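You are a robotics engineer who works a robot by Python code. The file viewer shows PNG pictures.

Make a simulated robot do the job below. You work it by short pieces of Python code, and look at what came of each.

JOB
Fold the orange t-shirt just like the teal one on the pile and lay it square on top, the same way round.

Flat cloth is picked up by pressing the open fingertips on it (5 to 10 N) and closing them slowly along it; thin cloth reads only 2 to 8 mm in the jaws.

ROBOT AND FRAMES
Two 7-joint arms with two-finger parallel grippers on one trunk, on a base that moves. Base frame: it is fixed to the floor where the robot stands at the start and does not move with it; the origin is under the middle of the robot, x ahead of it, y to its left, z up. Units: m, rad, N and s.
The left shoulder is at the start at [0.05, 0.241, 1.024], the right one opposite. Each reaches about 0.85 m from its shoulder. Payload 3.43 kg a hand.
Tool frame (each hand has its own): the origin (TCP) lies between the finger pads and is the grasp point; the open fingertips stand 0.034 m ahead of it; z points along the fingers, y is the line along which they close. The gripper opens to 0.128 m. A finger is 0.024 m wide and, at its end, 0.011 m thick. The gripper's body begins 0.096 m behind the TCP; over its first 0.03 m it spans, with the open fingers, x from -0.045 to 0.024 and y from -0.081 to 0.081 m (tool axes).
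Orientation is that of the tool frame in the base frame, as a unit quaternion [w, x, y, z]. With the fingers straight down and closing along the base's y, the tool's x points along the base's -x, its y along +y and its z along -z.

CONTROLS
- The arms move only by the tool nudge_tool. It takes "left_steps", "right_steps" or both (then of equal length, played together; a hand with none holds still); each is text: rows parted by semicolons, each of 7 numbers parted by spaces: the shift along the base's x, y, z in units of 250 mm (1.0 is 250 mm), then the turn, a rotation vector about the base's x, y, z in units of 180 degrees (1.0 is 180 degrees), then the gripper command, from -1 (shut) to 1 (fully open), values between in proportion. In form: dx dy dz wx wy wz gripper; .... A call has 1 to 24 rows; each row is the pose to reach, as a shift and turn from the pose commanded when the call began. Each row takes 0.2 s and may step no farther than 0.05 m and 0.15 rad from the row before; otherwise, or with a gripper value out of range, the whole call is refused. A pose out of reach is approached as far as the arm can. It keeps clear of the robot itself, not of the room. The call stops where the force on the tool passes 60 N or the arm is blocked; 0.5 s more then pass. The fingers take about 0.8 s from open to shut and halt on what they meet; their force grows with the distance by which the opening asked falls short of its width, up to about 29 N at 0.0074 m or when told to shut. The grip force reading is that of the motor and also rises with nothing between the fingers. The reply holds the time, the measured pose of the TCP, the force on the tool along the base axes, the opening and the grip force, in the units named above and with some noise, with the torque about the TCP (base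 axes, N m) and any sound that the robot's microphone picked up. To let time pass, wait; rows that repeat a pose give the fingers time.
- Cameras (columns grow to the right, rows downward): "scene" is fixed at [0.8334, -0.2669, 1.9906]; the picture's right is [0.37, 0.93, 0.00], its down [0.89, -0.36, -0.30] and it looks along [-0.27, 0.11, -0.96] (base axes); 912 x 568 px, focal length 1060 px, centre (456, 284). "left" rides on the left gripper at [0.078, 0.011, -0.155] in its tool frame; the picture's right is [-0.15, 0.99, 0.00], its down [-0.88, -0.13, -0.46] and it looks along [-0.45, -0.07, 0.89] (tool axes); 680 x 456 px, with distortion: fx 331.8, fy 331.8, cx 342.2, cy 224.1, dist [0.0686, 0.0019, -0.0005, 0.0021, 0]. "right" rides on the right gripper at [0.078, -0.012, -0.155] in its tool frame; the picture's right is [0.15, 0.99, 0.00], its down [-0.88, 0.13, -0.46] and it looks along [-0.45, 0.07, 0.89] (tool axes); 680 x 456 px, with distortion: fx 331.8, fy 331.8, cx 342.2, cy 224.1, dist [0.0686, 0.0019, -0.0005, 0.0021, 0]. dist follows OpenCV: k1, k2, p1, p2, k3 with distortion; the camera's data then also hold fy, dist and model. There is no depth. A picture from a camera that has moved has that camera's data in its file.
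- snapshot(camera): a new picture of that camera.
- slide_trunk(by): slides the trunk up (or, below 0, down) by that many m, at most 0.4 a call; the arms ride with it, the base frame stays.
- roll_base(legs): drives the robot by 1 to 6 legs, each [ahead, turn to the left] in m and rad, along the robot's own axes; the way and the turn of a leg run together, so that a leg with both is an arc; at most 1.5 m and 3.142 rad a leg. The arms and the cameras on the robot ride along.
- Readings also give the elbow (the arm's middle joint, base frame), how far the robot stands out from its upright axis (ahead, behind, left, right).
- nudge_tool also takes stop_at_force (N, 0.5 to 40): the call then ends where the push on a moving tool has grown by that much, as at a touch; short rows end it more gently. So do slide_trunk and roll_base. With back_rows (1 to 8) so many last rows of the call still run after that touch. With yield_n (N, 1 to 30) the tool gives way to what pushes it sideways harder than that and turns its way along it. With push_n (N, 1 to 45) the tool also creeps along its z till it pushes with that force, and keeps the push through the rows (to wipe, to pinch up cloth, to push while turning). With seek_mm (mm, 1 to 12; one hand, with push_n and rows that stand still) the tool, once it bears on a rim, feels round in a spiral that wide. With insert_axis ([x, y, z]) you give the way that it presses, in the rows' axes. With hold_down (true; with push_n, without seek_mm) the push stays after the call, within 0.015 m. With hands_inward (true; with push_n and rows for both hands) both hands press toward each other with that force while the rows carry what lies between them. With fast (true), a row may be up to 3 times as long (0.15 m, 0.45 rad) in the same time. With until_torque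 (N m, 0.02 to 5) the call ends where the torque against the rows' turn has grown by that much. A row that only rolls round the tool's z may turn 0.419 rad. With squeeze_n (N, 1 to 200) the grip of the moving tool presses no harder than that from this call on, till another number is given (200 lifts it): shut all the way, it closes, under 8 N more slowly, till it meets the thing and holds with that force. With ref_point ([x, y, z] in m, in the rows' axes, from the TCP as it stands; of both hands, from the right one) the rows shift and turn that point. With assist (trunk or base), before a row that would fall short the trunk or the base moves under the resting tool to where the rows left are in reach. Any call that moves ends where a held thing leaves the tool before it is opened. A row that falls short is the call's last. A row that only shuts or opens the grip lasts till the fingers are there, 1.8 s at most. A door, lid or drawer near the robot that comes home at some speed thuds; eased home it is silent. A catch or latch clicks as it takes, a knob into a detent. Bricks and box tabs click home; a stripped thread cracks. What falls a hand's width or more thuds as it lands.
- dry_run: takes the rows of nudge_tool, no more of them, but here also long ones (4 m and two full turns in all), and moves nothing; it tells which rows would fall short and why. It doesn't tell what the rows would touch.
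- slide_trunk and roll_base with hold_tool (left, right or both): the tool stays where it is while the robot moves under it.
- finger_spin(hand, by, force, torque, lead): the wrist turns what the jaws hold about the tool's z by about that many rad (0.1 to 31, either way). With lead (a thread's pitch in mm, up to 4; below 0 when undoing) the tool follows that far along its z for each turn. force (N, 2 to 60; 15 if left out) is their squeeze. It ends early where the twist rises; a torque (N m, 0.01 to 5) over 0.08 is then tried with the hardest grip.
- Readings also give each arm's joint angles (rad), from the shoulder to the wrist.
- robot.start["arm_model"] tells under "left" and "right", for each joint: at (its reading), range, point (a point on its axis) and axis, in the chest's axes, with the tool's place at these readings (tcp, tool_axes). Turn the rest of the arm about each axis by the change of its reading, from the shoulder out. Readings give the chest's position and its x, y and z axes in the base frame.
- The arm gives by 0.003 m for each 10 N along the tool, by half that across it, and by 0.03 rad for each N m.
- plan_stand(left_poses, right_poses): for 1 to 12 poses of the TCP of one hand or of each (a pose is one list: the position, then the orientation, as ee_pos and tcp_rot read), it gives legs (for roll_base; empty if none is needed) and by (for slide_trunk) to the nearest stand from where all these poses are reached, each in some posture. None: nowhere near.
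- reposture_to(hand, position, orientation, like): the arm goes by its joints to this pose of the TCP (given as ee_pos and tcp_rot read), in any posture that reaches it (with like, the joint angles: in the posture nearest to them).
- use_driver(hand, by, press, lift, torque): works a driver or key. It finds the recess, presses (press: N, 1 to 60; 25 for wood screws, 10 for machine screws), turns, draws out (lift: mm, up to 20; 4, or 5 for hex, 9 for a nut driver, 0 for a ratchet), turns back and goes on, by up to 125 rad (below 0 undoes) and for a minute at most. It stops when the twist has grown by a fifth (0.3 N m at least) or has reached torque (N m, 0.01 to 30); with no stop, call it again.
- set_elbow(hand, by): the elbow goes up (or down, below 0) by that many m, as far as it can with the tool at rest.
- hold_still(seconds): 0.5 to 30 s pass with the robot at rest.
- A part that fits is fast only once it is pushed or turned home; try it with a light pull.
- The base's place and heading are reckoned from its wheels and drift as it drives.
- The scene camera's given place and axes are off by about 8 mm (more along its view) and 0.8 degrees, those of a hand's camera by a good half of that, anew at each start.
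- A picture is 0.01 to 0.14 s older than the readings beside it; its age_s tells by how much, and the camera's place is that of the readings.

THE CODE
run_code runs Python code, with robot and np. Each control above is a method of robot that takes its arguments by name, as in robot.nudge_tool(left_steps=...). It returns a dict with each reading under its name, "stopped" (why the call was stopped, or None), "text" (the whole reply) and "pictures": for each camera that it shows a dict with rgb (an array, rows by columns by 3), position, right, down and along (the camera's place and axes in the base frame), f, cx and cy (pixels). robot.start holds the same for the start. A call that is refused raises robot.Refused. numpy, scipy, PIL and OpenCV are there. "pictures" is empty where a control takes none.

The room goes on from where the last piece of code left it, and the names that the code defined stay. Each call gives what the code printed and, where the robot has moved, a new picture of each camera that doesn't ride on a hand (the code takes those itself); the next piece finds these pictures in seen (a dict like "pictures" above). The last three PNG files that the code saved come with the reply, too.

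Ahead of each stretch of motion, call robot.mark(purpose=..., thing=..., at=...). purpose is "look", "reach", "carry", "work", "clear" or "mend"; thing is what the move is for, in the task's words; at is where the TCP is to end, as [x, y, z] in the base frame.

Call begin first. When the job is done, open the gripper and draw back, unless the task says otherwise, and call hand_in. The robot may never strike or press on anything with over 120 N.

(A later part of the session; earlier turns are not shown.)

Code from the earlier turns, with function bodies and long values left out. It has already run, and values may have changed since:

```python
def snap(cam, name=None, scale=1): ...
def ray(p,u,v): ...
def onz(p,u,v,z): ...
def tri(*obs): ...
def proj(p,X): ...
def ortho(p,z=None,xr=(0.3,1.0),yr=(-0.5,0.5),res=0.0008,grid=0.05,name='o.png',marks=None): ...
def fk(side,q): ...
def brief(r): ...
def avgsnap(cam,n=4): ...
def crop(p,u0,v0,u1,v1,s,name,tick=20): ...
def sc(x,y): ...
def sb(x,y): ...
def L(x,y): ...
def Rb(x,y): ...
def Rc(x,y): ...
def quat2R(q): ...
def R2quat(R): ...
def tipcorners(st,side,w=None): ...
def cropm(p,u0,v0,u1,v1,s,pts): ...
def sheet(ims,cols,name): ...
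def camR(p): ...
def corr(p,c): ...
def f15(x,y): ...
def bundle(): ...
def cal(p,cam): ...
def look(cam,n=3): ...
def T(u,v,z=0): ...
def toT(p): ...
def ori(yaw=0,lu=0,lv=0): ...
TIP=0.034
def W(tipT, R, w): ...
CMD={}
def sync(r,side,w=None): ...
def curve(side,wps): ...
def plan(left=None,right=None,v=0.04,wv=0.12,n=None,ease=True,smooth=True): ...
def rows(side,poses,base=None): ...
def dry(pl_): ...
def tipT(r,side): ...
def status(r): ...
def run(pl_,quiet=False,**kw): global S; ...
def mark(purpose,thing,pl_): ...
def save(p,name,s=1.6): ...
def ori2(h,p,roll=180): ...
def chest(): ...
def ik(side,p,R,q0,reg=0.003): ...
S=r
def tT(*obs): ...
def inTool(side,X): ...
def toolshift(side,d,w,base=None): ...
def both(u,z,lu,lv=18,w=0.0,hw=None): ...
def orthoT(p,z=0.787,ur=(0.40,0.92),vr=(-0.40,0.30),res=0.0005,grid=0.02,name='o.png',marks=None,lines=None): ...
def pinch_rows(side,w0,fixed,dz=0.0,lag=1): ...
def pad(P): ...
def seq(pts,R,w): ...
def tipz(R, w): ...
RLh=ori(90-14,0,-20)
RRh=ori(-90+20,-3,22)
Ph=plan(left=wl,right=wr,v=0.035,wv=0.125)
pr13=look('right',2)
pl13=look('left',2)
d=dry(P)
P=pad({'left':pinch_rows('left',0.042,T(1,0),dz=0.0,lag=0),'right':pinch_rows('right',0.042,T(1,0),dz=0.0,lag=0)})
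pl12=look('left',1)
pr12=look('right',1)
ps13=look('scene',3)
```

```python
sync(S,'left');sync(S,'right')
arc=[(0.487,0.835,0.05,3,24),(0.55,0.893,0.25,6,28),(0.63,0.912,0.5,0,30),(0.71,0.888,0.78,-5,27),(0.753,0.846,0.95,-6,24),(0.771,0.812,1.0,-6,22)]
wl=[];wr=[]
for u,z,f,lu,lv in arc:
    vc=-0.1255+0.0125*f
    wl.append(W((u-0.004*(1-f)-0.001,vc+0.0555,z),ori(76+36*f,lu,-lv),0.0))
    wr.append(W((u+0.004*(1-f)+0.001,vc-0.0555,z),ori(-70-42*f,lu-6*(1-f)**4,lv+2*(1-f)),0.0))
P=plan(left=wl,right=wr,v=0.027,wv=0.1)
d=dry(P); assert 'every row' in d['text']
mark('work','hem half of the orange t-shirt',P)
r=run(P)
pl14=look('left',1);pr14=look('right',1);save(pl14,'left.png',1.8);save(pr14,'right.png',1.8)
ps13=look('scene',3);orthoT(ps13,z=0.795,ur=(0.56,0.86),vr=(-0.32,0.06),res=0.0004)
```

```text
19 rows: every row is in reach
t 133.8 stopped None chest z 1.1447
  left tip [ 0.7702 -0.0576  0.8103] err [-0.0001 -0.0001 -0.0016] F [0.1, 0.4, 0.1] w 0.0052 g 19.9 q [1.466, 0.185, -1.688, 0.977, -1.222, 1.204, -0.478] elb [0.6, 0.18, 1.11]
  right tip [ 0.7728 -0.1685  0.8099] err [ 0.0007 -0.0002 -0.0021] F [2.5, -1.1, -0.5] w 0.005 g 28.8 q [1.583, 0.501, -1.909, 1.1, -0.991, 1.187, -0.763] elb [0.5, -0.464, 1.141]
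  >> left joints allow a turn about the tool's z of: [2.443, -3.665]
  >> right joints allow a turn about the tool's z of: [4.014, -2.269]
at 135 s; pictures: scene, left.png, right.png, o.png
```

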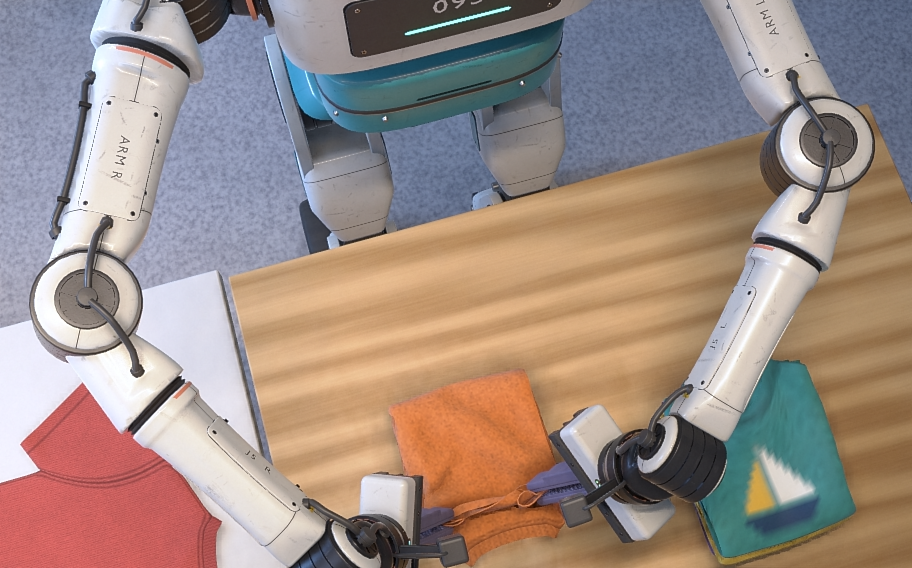

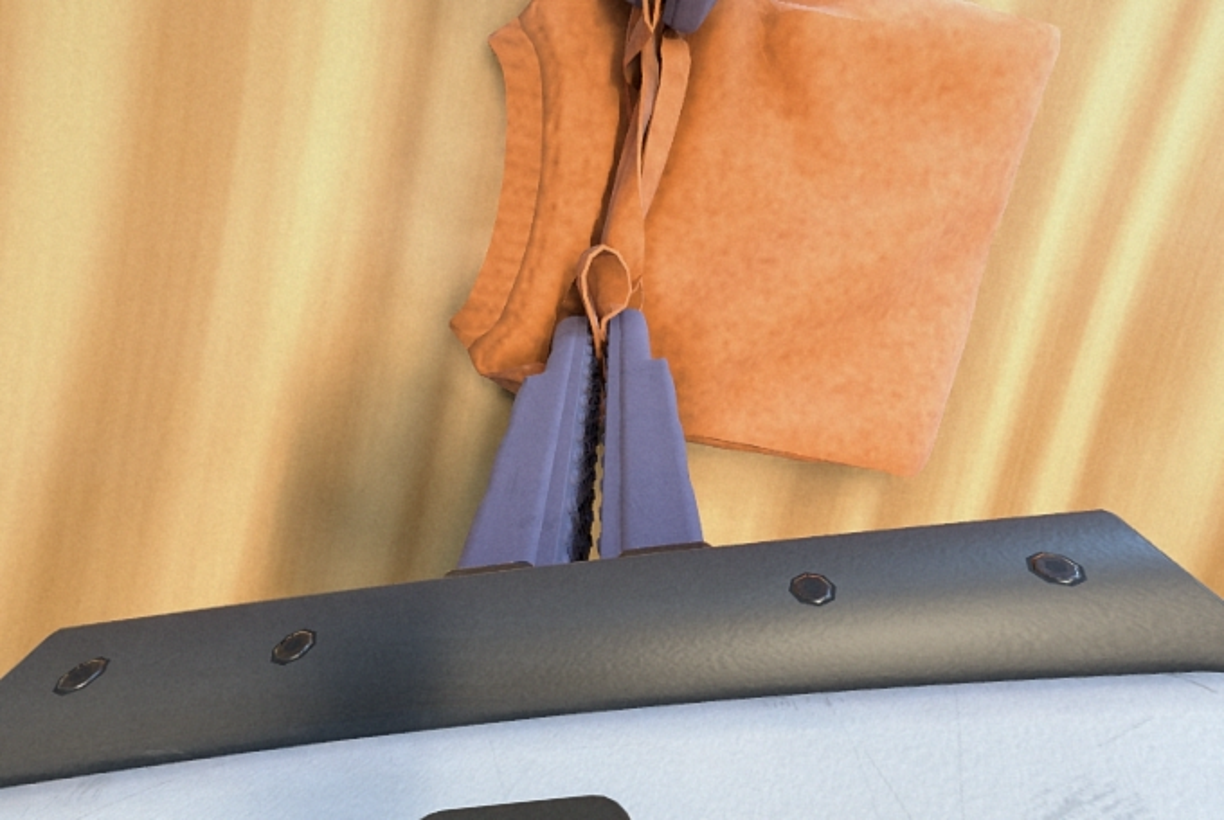

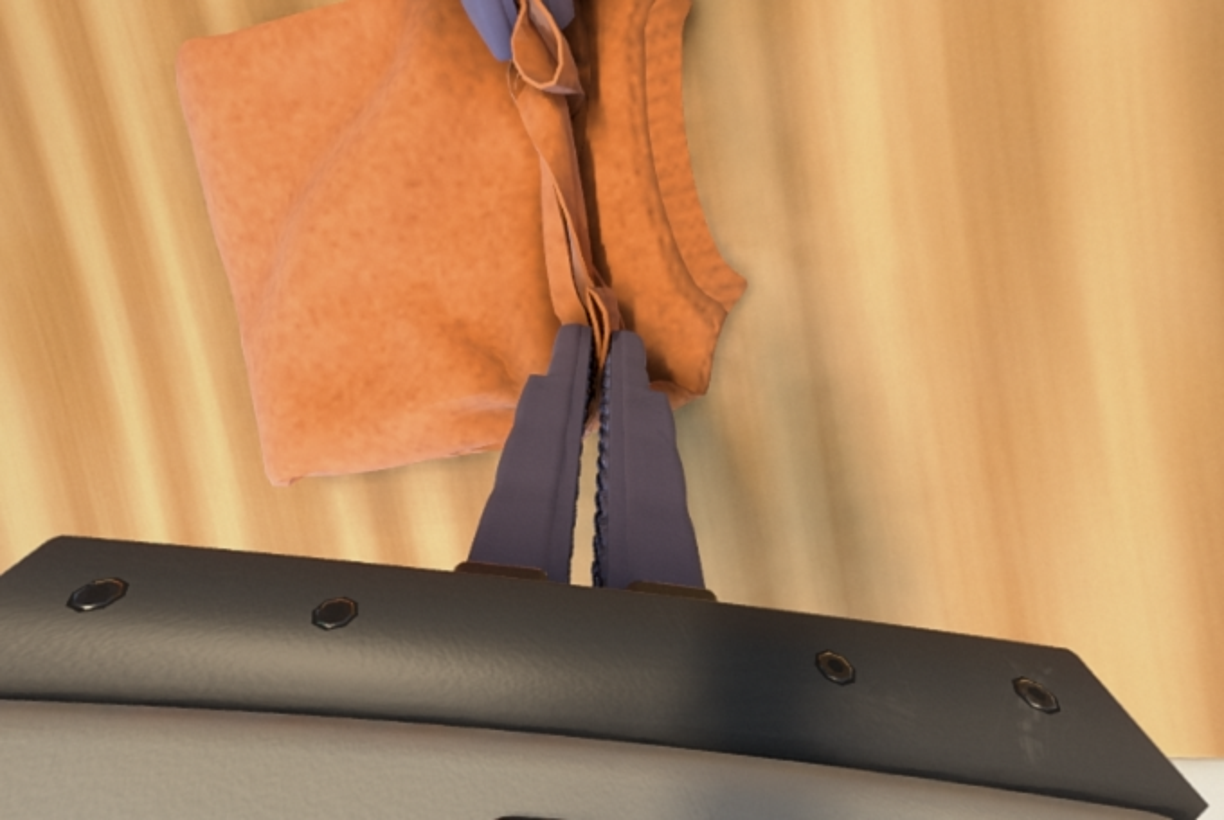

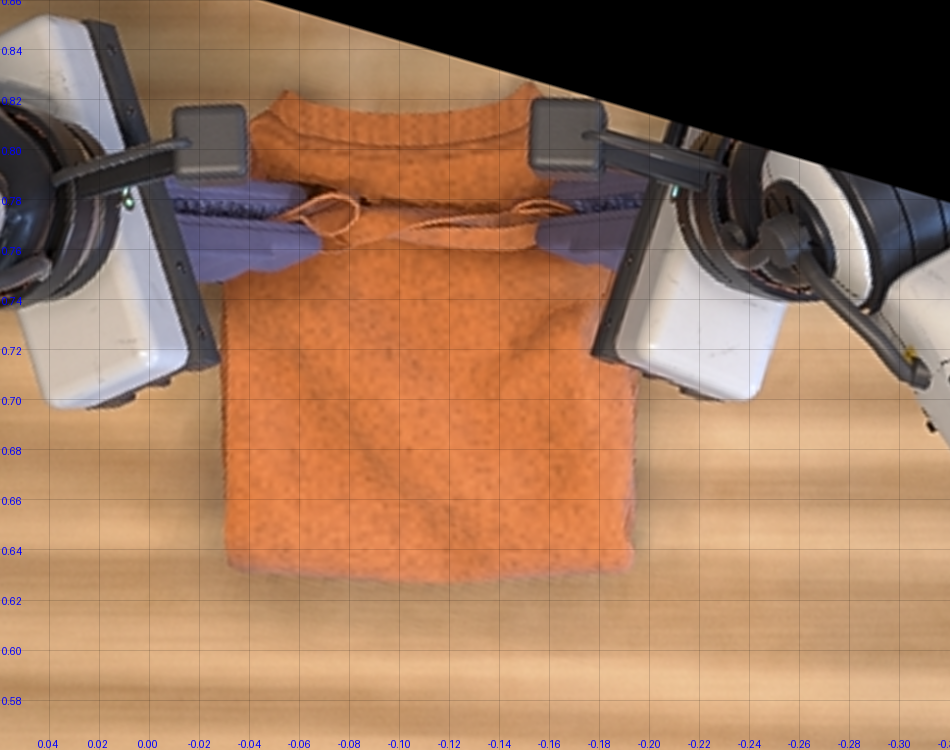

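```python
def nearface(side):
    p,R,w=CMD[side]; y=R[:,1]*np.sign(toT(R[:,1])[0]); return toT(p+R[:,2]*TIP-y*0.0025)
def pose_from_near(nf,R,w,z=None):
    y=toT(R[:,1]); y=y*np.sign(y[0]); c=np.array(nf)+y*w/2
    if z is not None: c[2]=z
    return W(c,R,w)
nL,nR=nearface('left'),nearface('right'); print(nL,nR)
RL2=ori(110,-5,-15); RR2=ori(-110,-5,15)
wL,wR=0.062,0.056
print(tipz(RL2,wL),tipz(RR2,wR))
zL=0.7815-tipz(RL2,wL)['far'][2]; zR=0.7815-tipz(RR2,wR)['far'][2]
nL2=nL+np.array([0,0.002,0]); nR2=nR+np.array([0,-0.003,0])
a=[pose_from_near(nL2,ori(111,-5,-19),wL,0.809),pose_from_near(nL2,RL2,wL,zL+0.002)]
b=[pose_from_near(nR2,ori(-111,-5,19),wR,0.809),pose_from_near(nR2,RR2,wR,zR+0.002)]
P1=plan(left=a[:1],right=b[:1],n=4,ease=False)
for s,w in(('left',wL),('right',wR)): P1[s]=[(p,R_,max(ww,0.02)) for p,R_,ww in P1[s]]+[P1[s][-1]]
keep=dict(CMD);CMD['left']=a[0];CMD['right']=b[0]
P2=plan(left=a[1:],right=b[1:],n=4,ease=False);CMD.update(keep)
P={s:P1[s]+P2[s] for s in P1}
d=dry(P); assert 'every row' in d['text']
mark('reach','folded orange t-shirt',P)
r=run(P)
pl14=look('left',1);pr14=look('right',1);sheet([cropm(pl14,210,90,450,290,3,[]),cropm(pr14,220,90,460,290,3,[])],2,'a.png')
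ps13=look('scene',3);orthoT(ps13,z=0.795,ur=(0.56,0.86),vr=(-0.32,0.06),res=0.0004)
```

```text
[ 0.7677 -0.0583  0.8126] [ 0.7697 -0.1677  0.8126]
{'far': array([ 0.0247,  0.0208, -0.0078]), 'near': array([-0.0331,  0.001 ,  0.0027])} {'near': array([-0.0303, -0.002 ,  0.0022]), 'far': array([ 0.0219, -0.0199, -0.0073])}
9 rows: every row is in reach
t 137.7 stopped None chest z 1.1447
  left tip [ 0.7971 -0.0461  0.7901] err [ 0.0003  0.0003 -0.0012] F [0.3, 0.6, 0.0] w 0.0625 g 0.1 q [1.454, 0.024, -1.726, 0.695, -1.257, 1.288, -0.6] elb [0.596, 0.131, 1.106]
  right tip [ 0.7963 -0.1797  0.7895] err [ 0.0005 -0.0004 -0.0013] F [1.4, -1.6, -0.1] w 0.0562 g 0.1 q [1.56, 0.38, -1.943, 0.93, -1.051, 1.229, -0.803] elb [0.517, -0.432, 1.134]
  >> left joints allow a turn about the tool's z of: [2.269, -3.665]
  >> right joints allow a turn about the tool's z of: [4.014, -2.269]
at 138 s; pictures: scene, a.png, o.png
```

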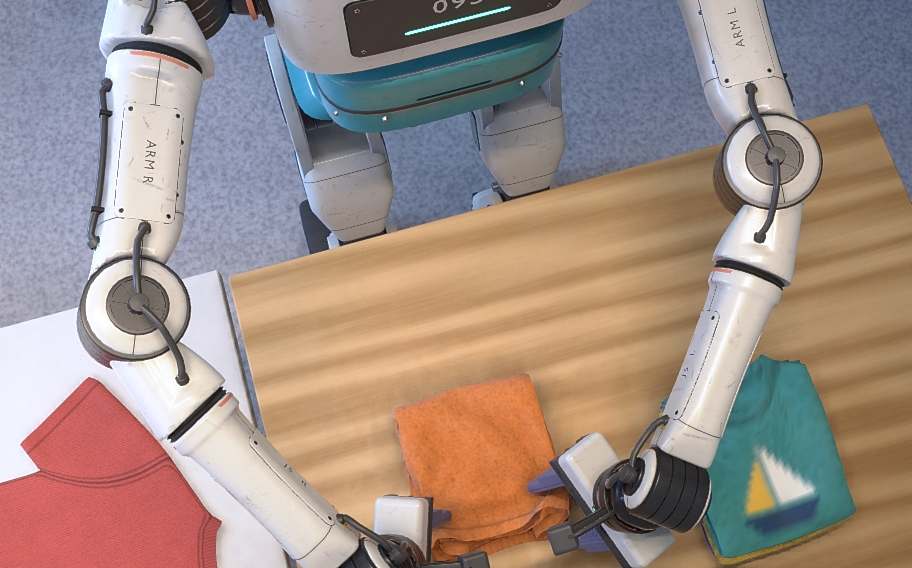

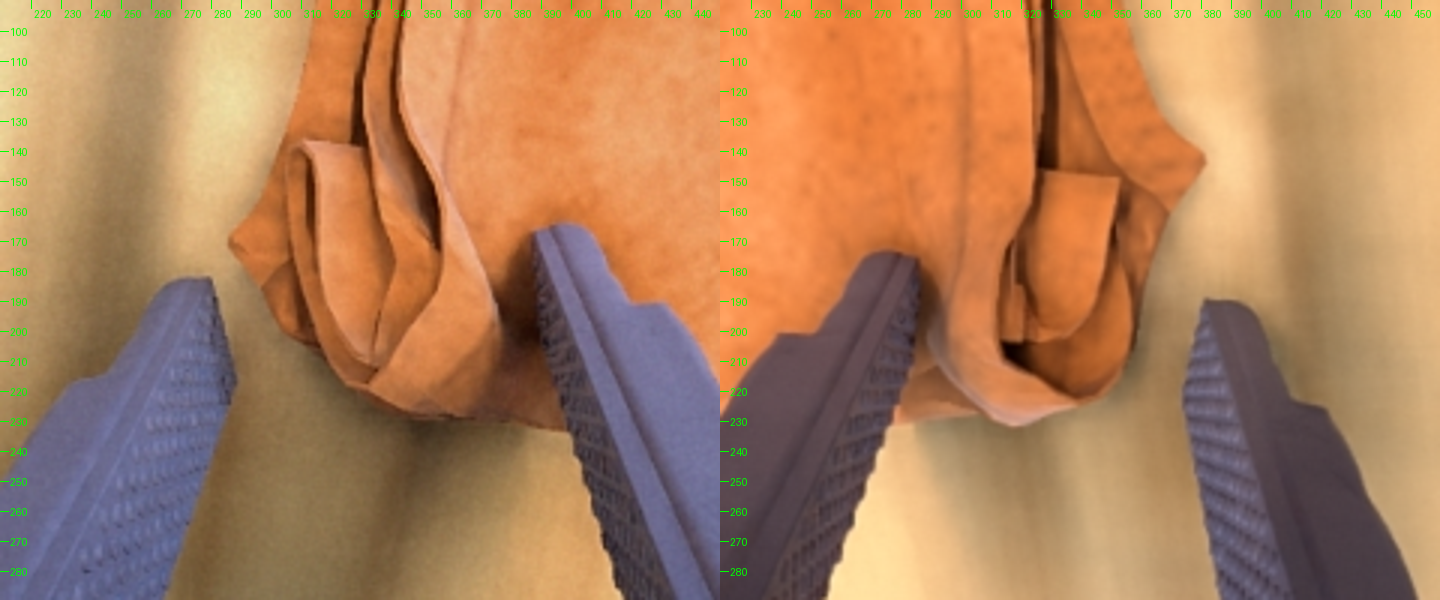

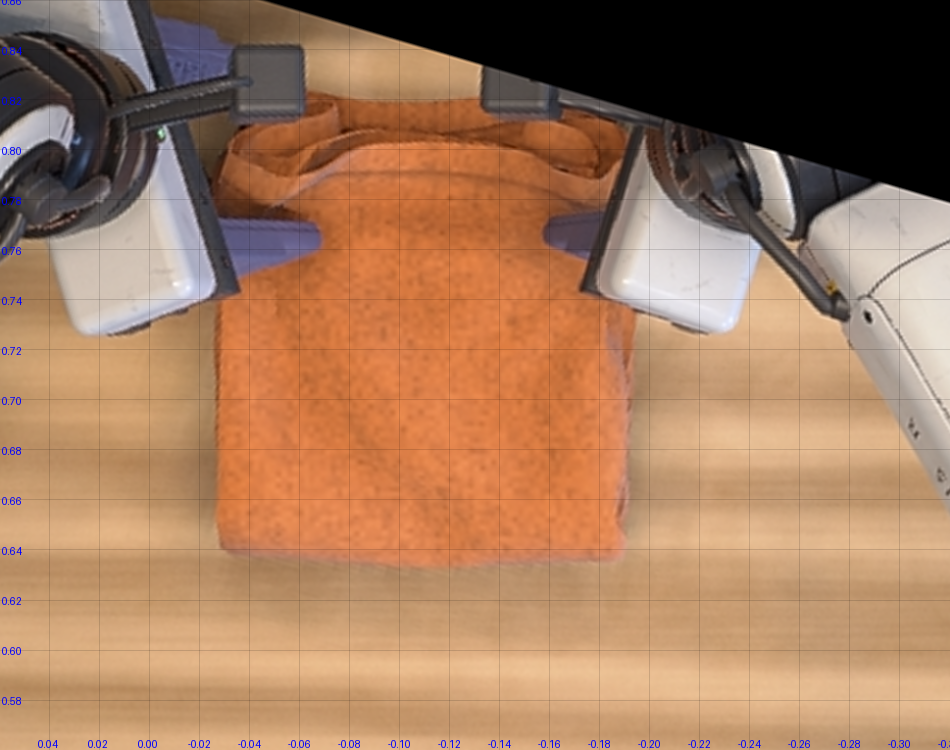

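```python
P={}
for s,w in(('left',wL),('right',wR)):
    p,R_,_=CMD[s]; down=(p+np.array([0,0,-0.002]),R_,w)
    keep=CMD[s]; CMD[s]=down
    rr=pinch_rows(s,w,T(-1,0),lag=0); CMD[s]=keep
    n=len(rr)-3
    P[s]=[down,down]+[(q+np.array([0,0,-0.0048*min(1,(i+1)/n)]),R2,ww) for i,(q,R2,ww) in enumerate(rr)]
P=pad(P)
mark('reach','folded orange t-shirt',P)
r=run(P)
pl14=look('left',1);pr14=look('right',1);sheet([cropm(pl14,210,40,450,270,3,[]),cropm(pr14,220,40,460,270,3,[])],2,'a.png')
ps13=look('scene',3);orthoT(ps13,z=0.795,ur=(0.56,0.86),vr=(-0.32,0.06),res=0.0004)
```

```text
t 140.2 stopped None chest z 1.1447
  left tip [ 0.7707 -0.0548  0.7902] err [0.001  0.0008 0.0008] F [1.9, -0.6, 2.6] w 0.007 g 26.0 q [1.471, 0.101, -1.744, 0.913, -1.285, 1.234, -0.468] elb [0.599, 0.155, 1.11]
  right tip [ 0.7734 -0.1709  0.79  ] err [0.0018 0.0001 0.0016] F [4.0, 0.1, 3.2] w 0.0068 g 21.8 q [1.592, 0.445, -1.962, 1.112, -1.089, 1.166, -0.705] elb [0.509, -0.449, 1.143]
  >> left joints allow a turn about the tool's z of: [2.443, -3.665]
  >> right joints allow a turn about the tool's z of: [3.84, -2.269]
at 140 s; pictures: scene, a.png, o.png
```

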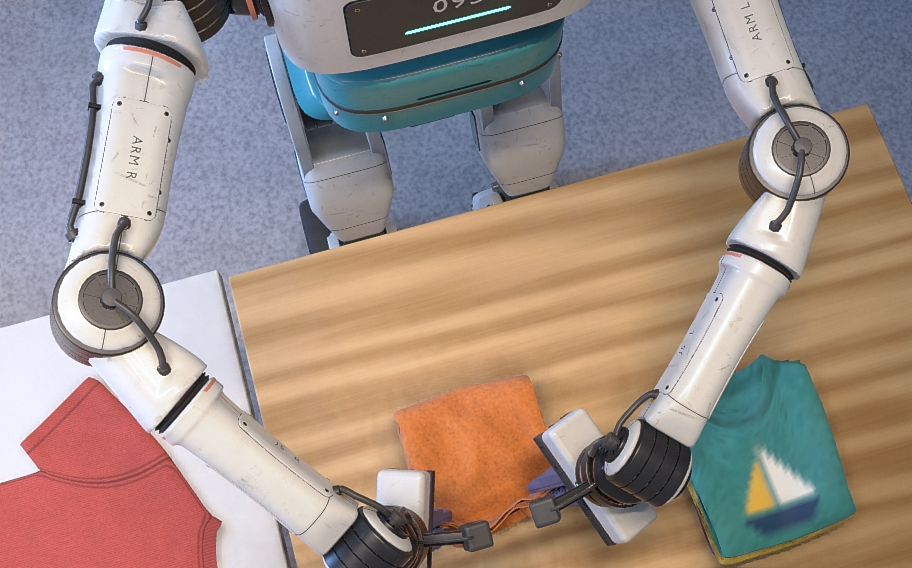

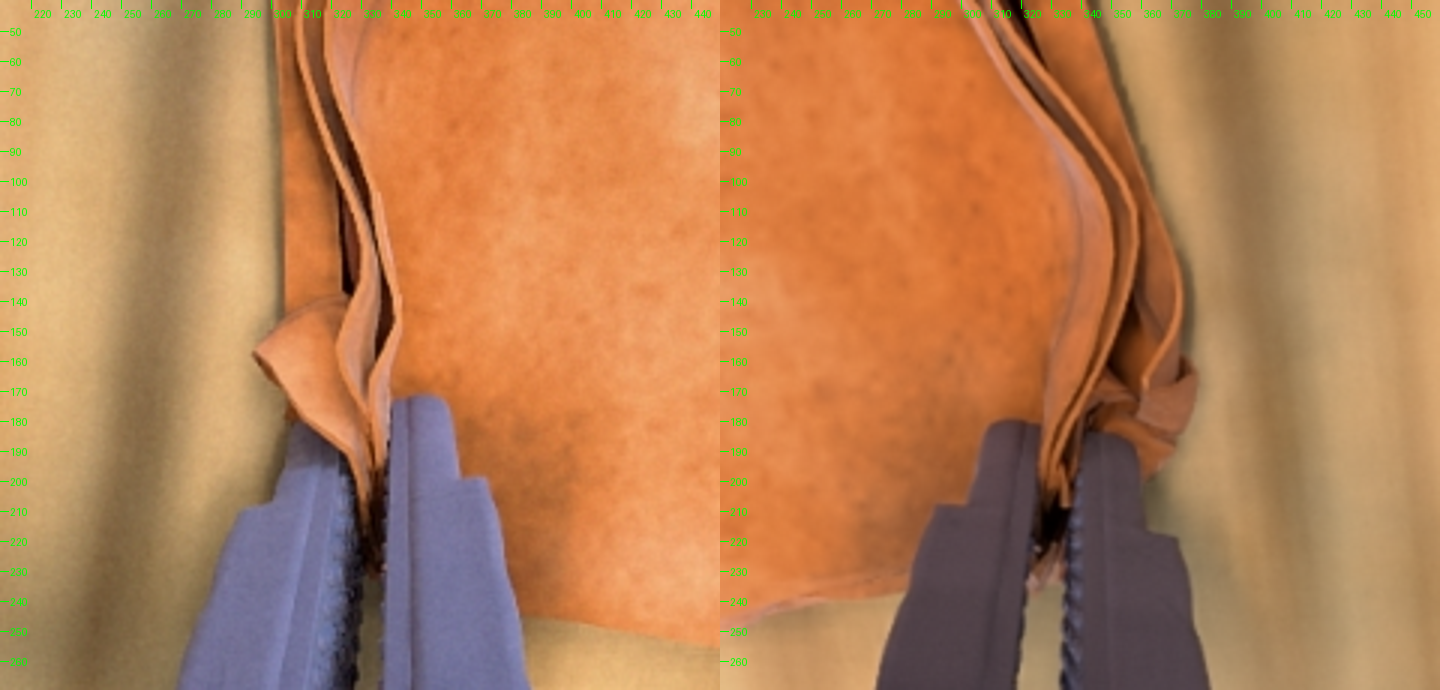

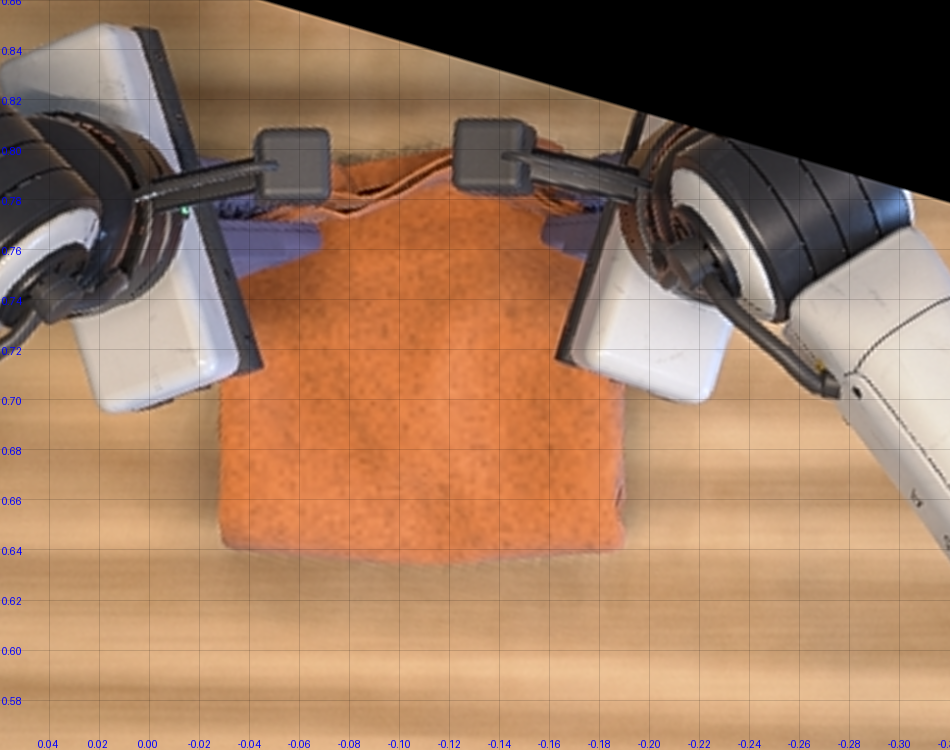

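```python
sync(S,'left');sync(S,'right')
P=plan(left=[W((0.762,-0.054,0.85),ori(104,-5,-20),0.0)],right=[W((0.764,-0.171,0.85),ori(-104,-5,20),0.0)],v=0.015)
mark('carry','folded orange t-shirt',P)
r=run(P)
pl14=look('left',1);pr14=look('right',1);sheet([cropm(pl14,210,0,450,270,3,[]),cropm(pr14,220,0,460,270,3,[])],2,'a.png')
ps13=look('scene',3);crop(ps13,370,360,610,568,5,'b.png')
```

```text
t 142.4 stopped None chest z 1.146
  left tip [ 0.7615 -0.0541  0.8479] err [-0.0002 -0.0001 -0.0021] F [0.1, -0.1, -1.2] w 0.0068 g 25.7 q [1.548, 0.213, -1.695, 1.07, -1.213, 1.25, -0.531] elb [0.601, 0.189, 1.137]
  right tip [ 0.763  -0.1714  0.8463] err [-0.0007 -0.0002 -0.0037] F [2.2, -0.3, -1.9] w 0.0068 g 21.7 q [1.658, 0.545, -1.89, 1.215, -1.045, 1.23, -0.794] elb [0.492, -0.475, 1.164]
  >> left joints allow a turn about the tool's z of: [2.443, -3.665]
  >> right joints allow a turn about the tool's z of: [4.014, -2.269]
at 143 s; pictures: scene, a.png, b.png
```

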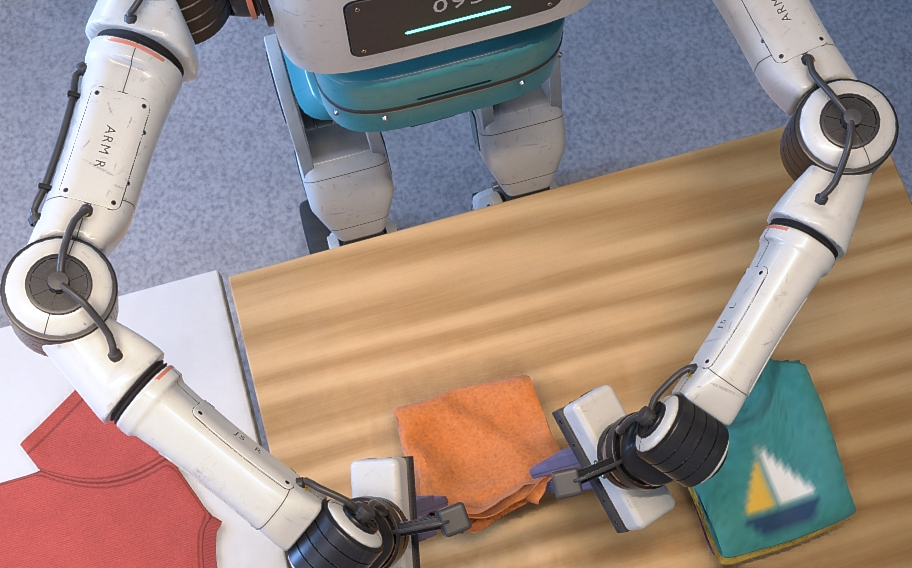

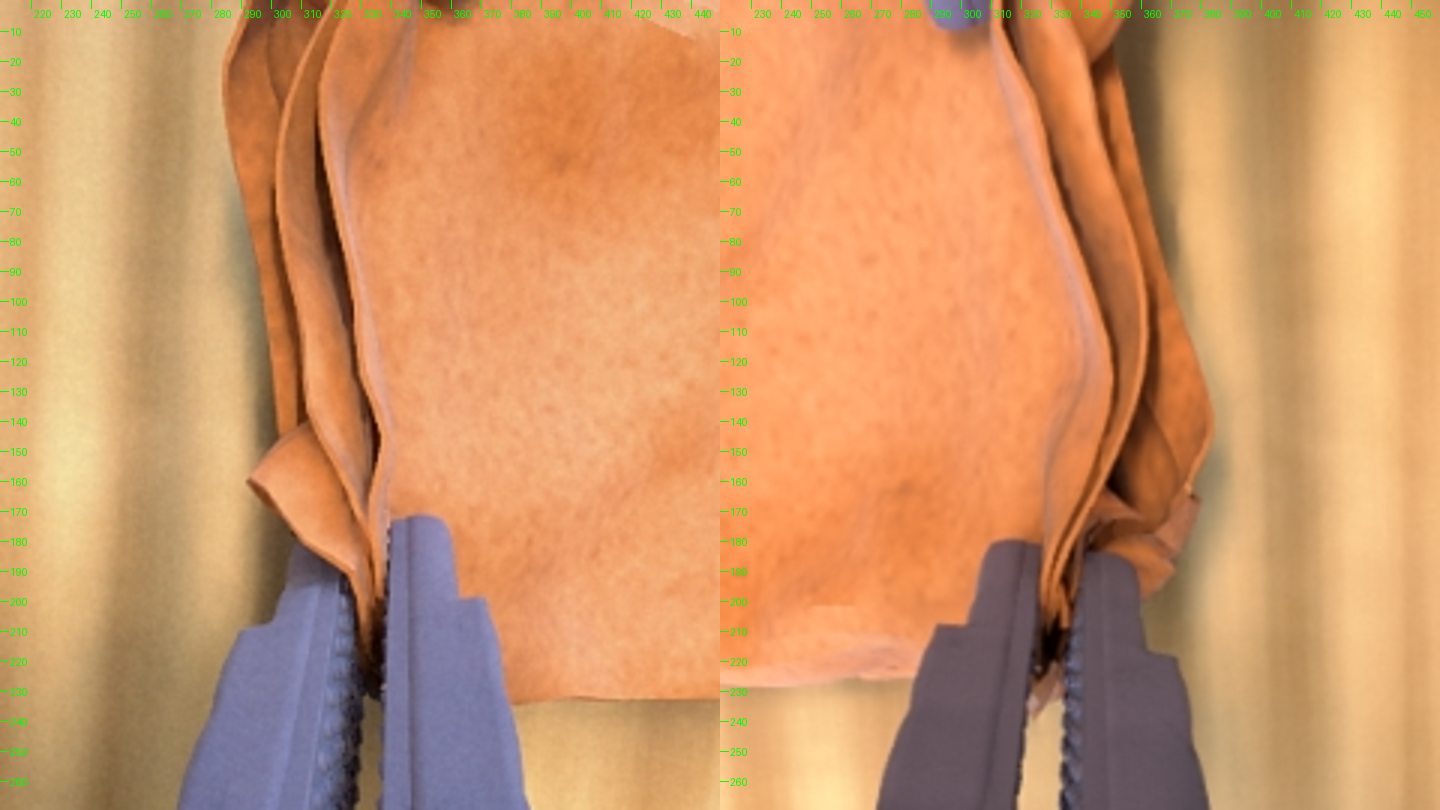

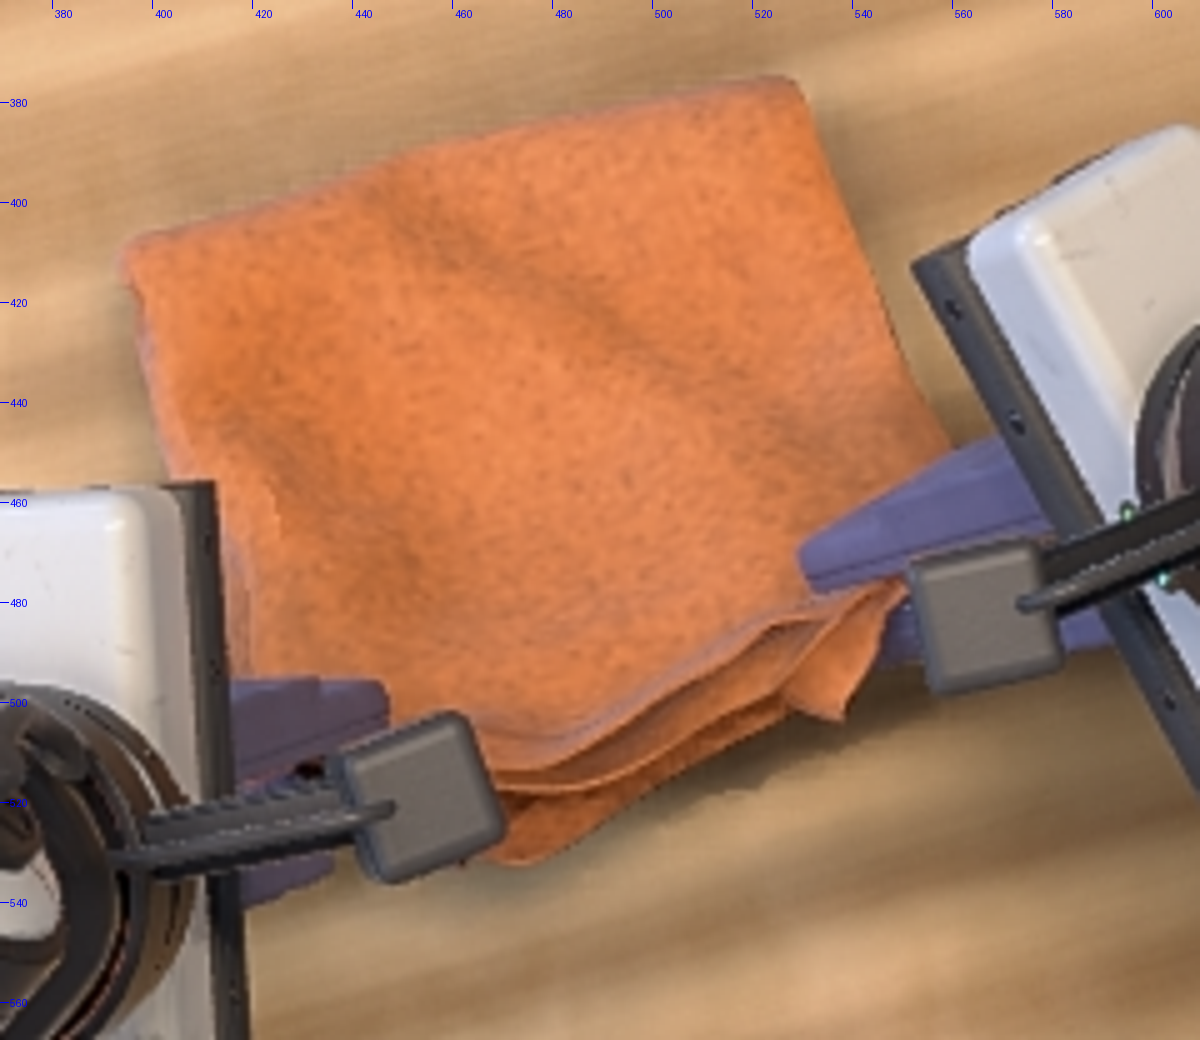

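```python
def pair(u,vc,z,lu,lv=25,dy=0,hw=0.0605,w=0.0,du=0.0):
    return W((u+du,vc+hw,z+0.0005),ori(90+dy,lu,-lv),w),W((u-du,vc-hw,z+0.002),ori(-90-dy,lu,lv),w)
way=[pair(0.725,-0.1125,0.905,-2,24,8,0.0595,du=-0.001),pair(0.70,-0.10,0.975,6,26,3),pair(0.735,-0.02,1.022,18,26),pair(0.83,0.11,1.028,32,26),pair(0.905,0.178,1.015,38,26)]
P=plan(left=[a for a,b in way],right=[b for a,b in way],v=0.03,wv=0.1)
d=dry(P); assert 'every row' in d['text']
robot.mark(purpose='carry',thing='folded orange t-shirt',at=[float(x) for x in pair(0.762,0.178,0.855,35)[0][0].round(3)])
r=run(P)
```

```text
21 rows: every row is in reach
t 147.8 stopped None chest z 1.145
  left tip [0.9041 0.238  1.0127] err [-0.001  -0.0007 -0.0026] F [1.7, -2.5, -1.7] w 0.0068 g 25.5 q [1.667, 0.965, -1.536, 1.381, -1.389, 0.908, -1.18] elb [0.51, 0.398, 1.164]
  right tip [0.9044 0.1162 1.0132] err [-0.0006 -0.0011 -0.0036] F [1.8, 0.1, -1.2] w 0.0065 g 20.1 q [1.838, -0.077, -1.85, 0.977, -1.585, 0.764, -0.389] elb [0.537, -0.292, 1.221]
  >> left joints allow a turn about the tool's z of: [1.745, -4.538]
  >> right joints allow a turn about the tool's z of: [3.316, -2.618]
at 148 s; pictures: scene
```

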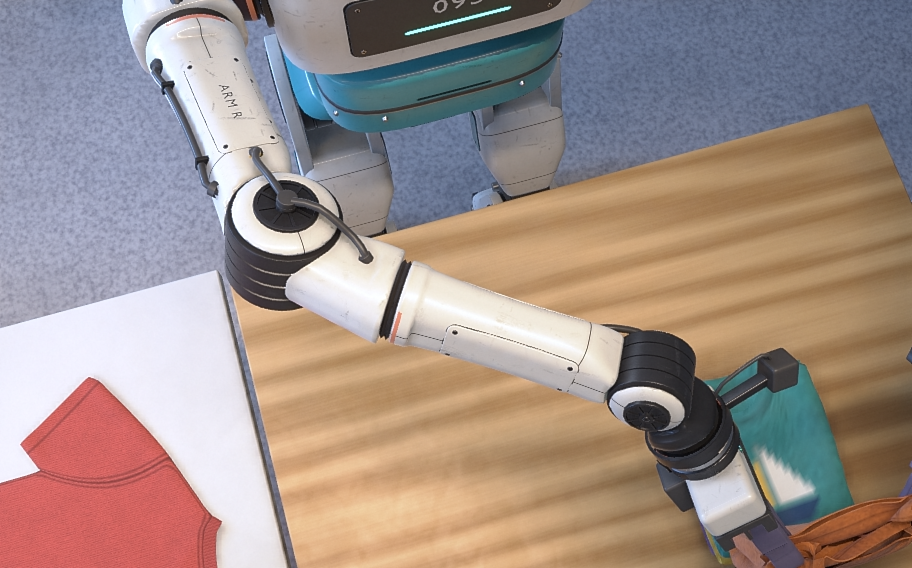

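```python
pl15=look('left',1);pr15=look('right',1);ps15=look('scene',1);save(pl15,'left.png',1.8);save(pr15,'right.png',1.8);crop(ps15,640,340,912,568,4.5,'a.png')
```

```text
at 150 s; pictures: left.png, right.png, a.png
```

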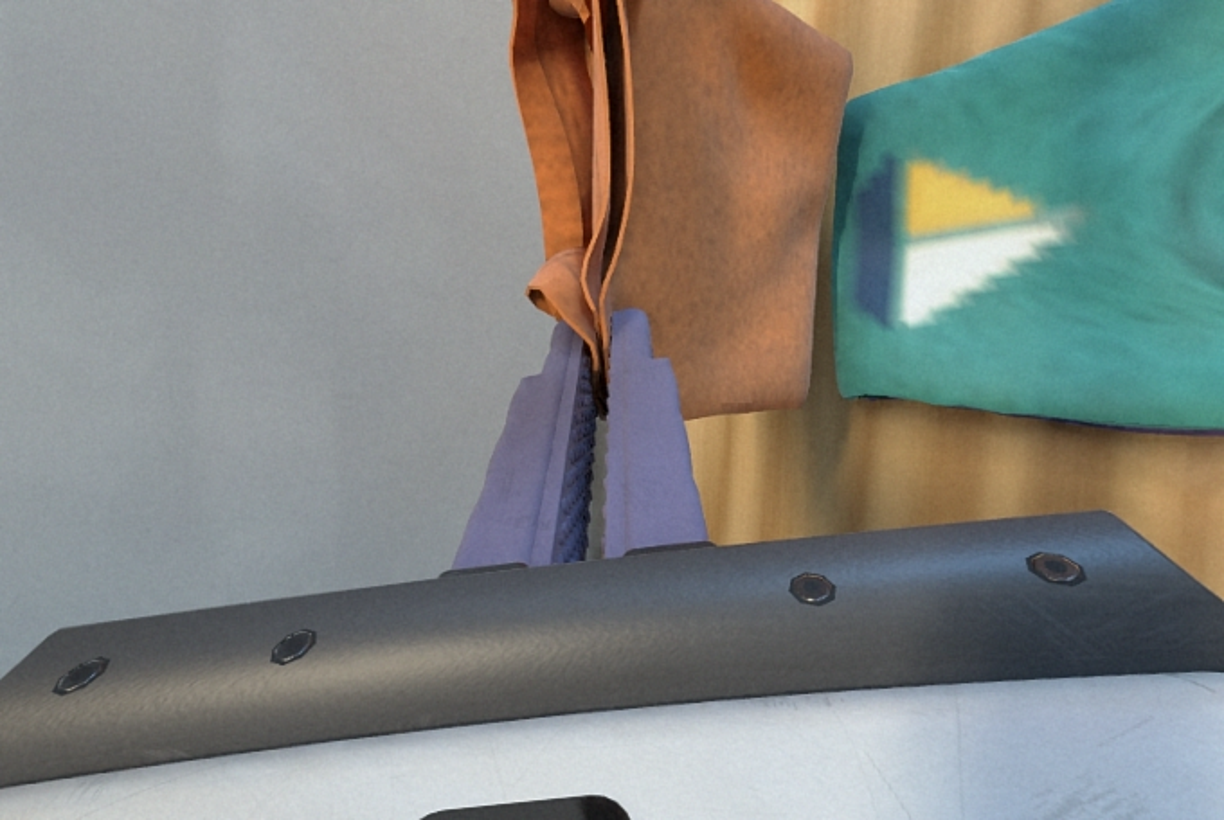

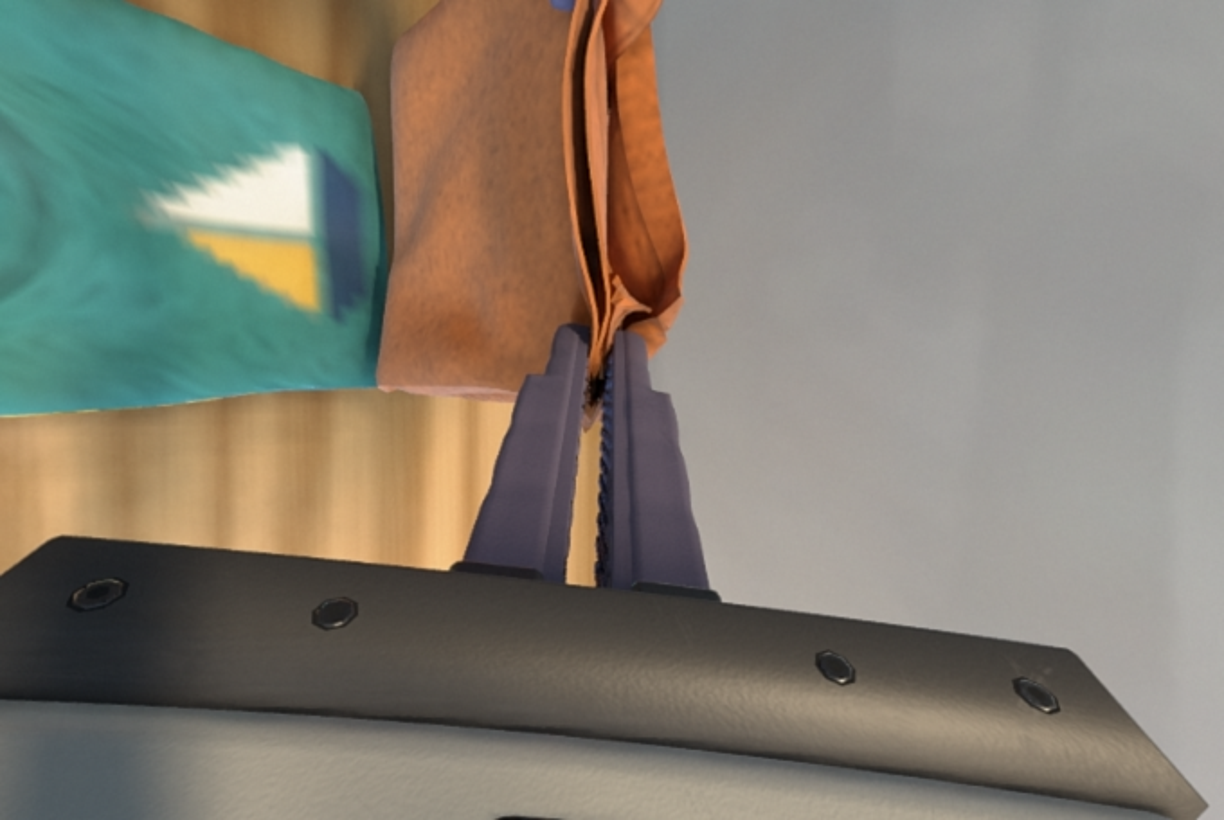

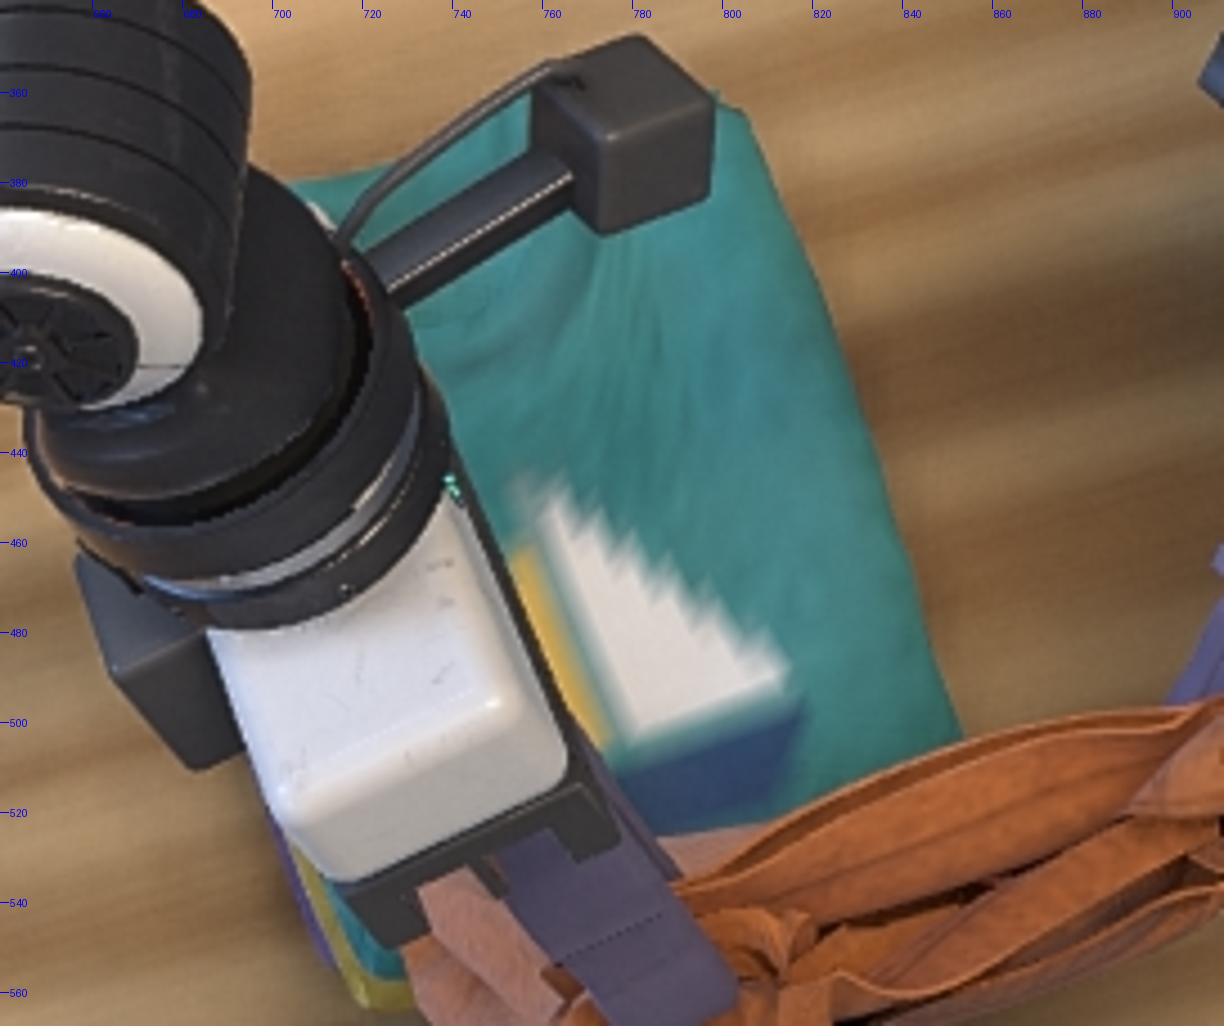

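```python
pl=look('left',3); pr=look('right',3); ps=look('scene',3)
save(pl,'l.png',1.5); save(pr,'r.png',1.5); save(ps,'s.png',1.3)
print(tipT(S,'left'),tipT(S,'right'))
print(CMD)
```

```text
[0.9041 0.238  1.0127] [0.9044 0.1162 1.0132]
{'left': (array([0.9067, 0.1564, 1.0391]), array([[-0.2381, -0.8023,  0.5473],
       [-0.8821, -0.0572, -0.4676],
       [ 0.4065, -0.5941, -0.6941]]), np.float64(0.0)), 'right': (array([0.8908, 0.0086, 1.0406]), array([[-0.0454,  0.7719,  0.6341],
       [ 0.9125, -0.2263,  0.3407],
       [ 0.4065,  0.5941, -0.6941]]), np.float64(0.0))}
at 151 s; pictures: l.png, r.png, s.png
```

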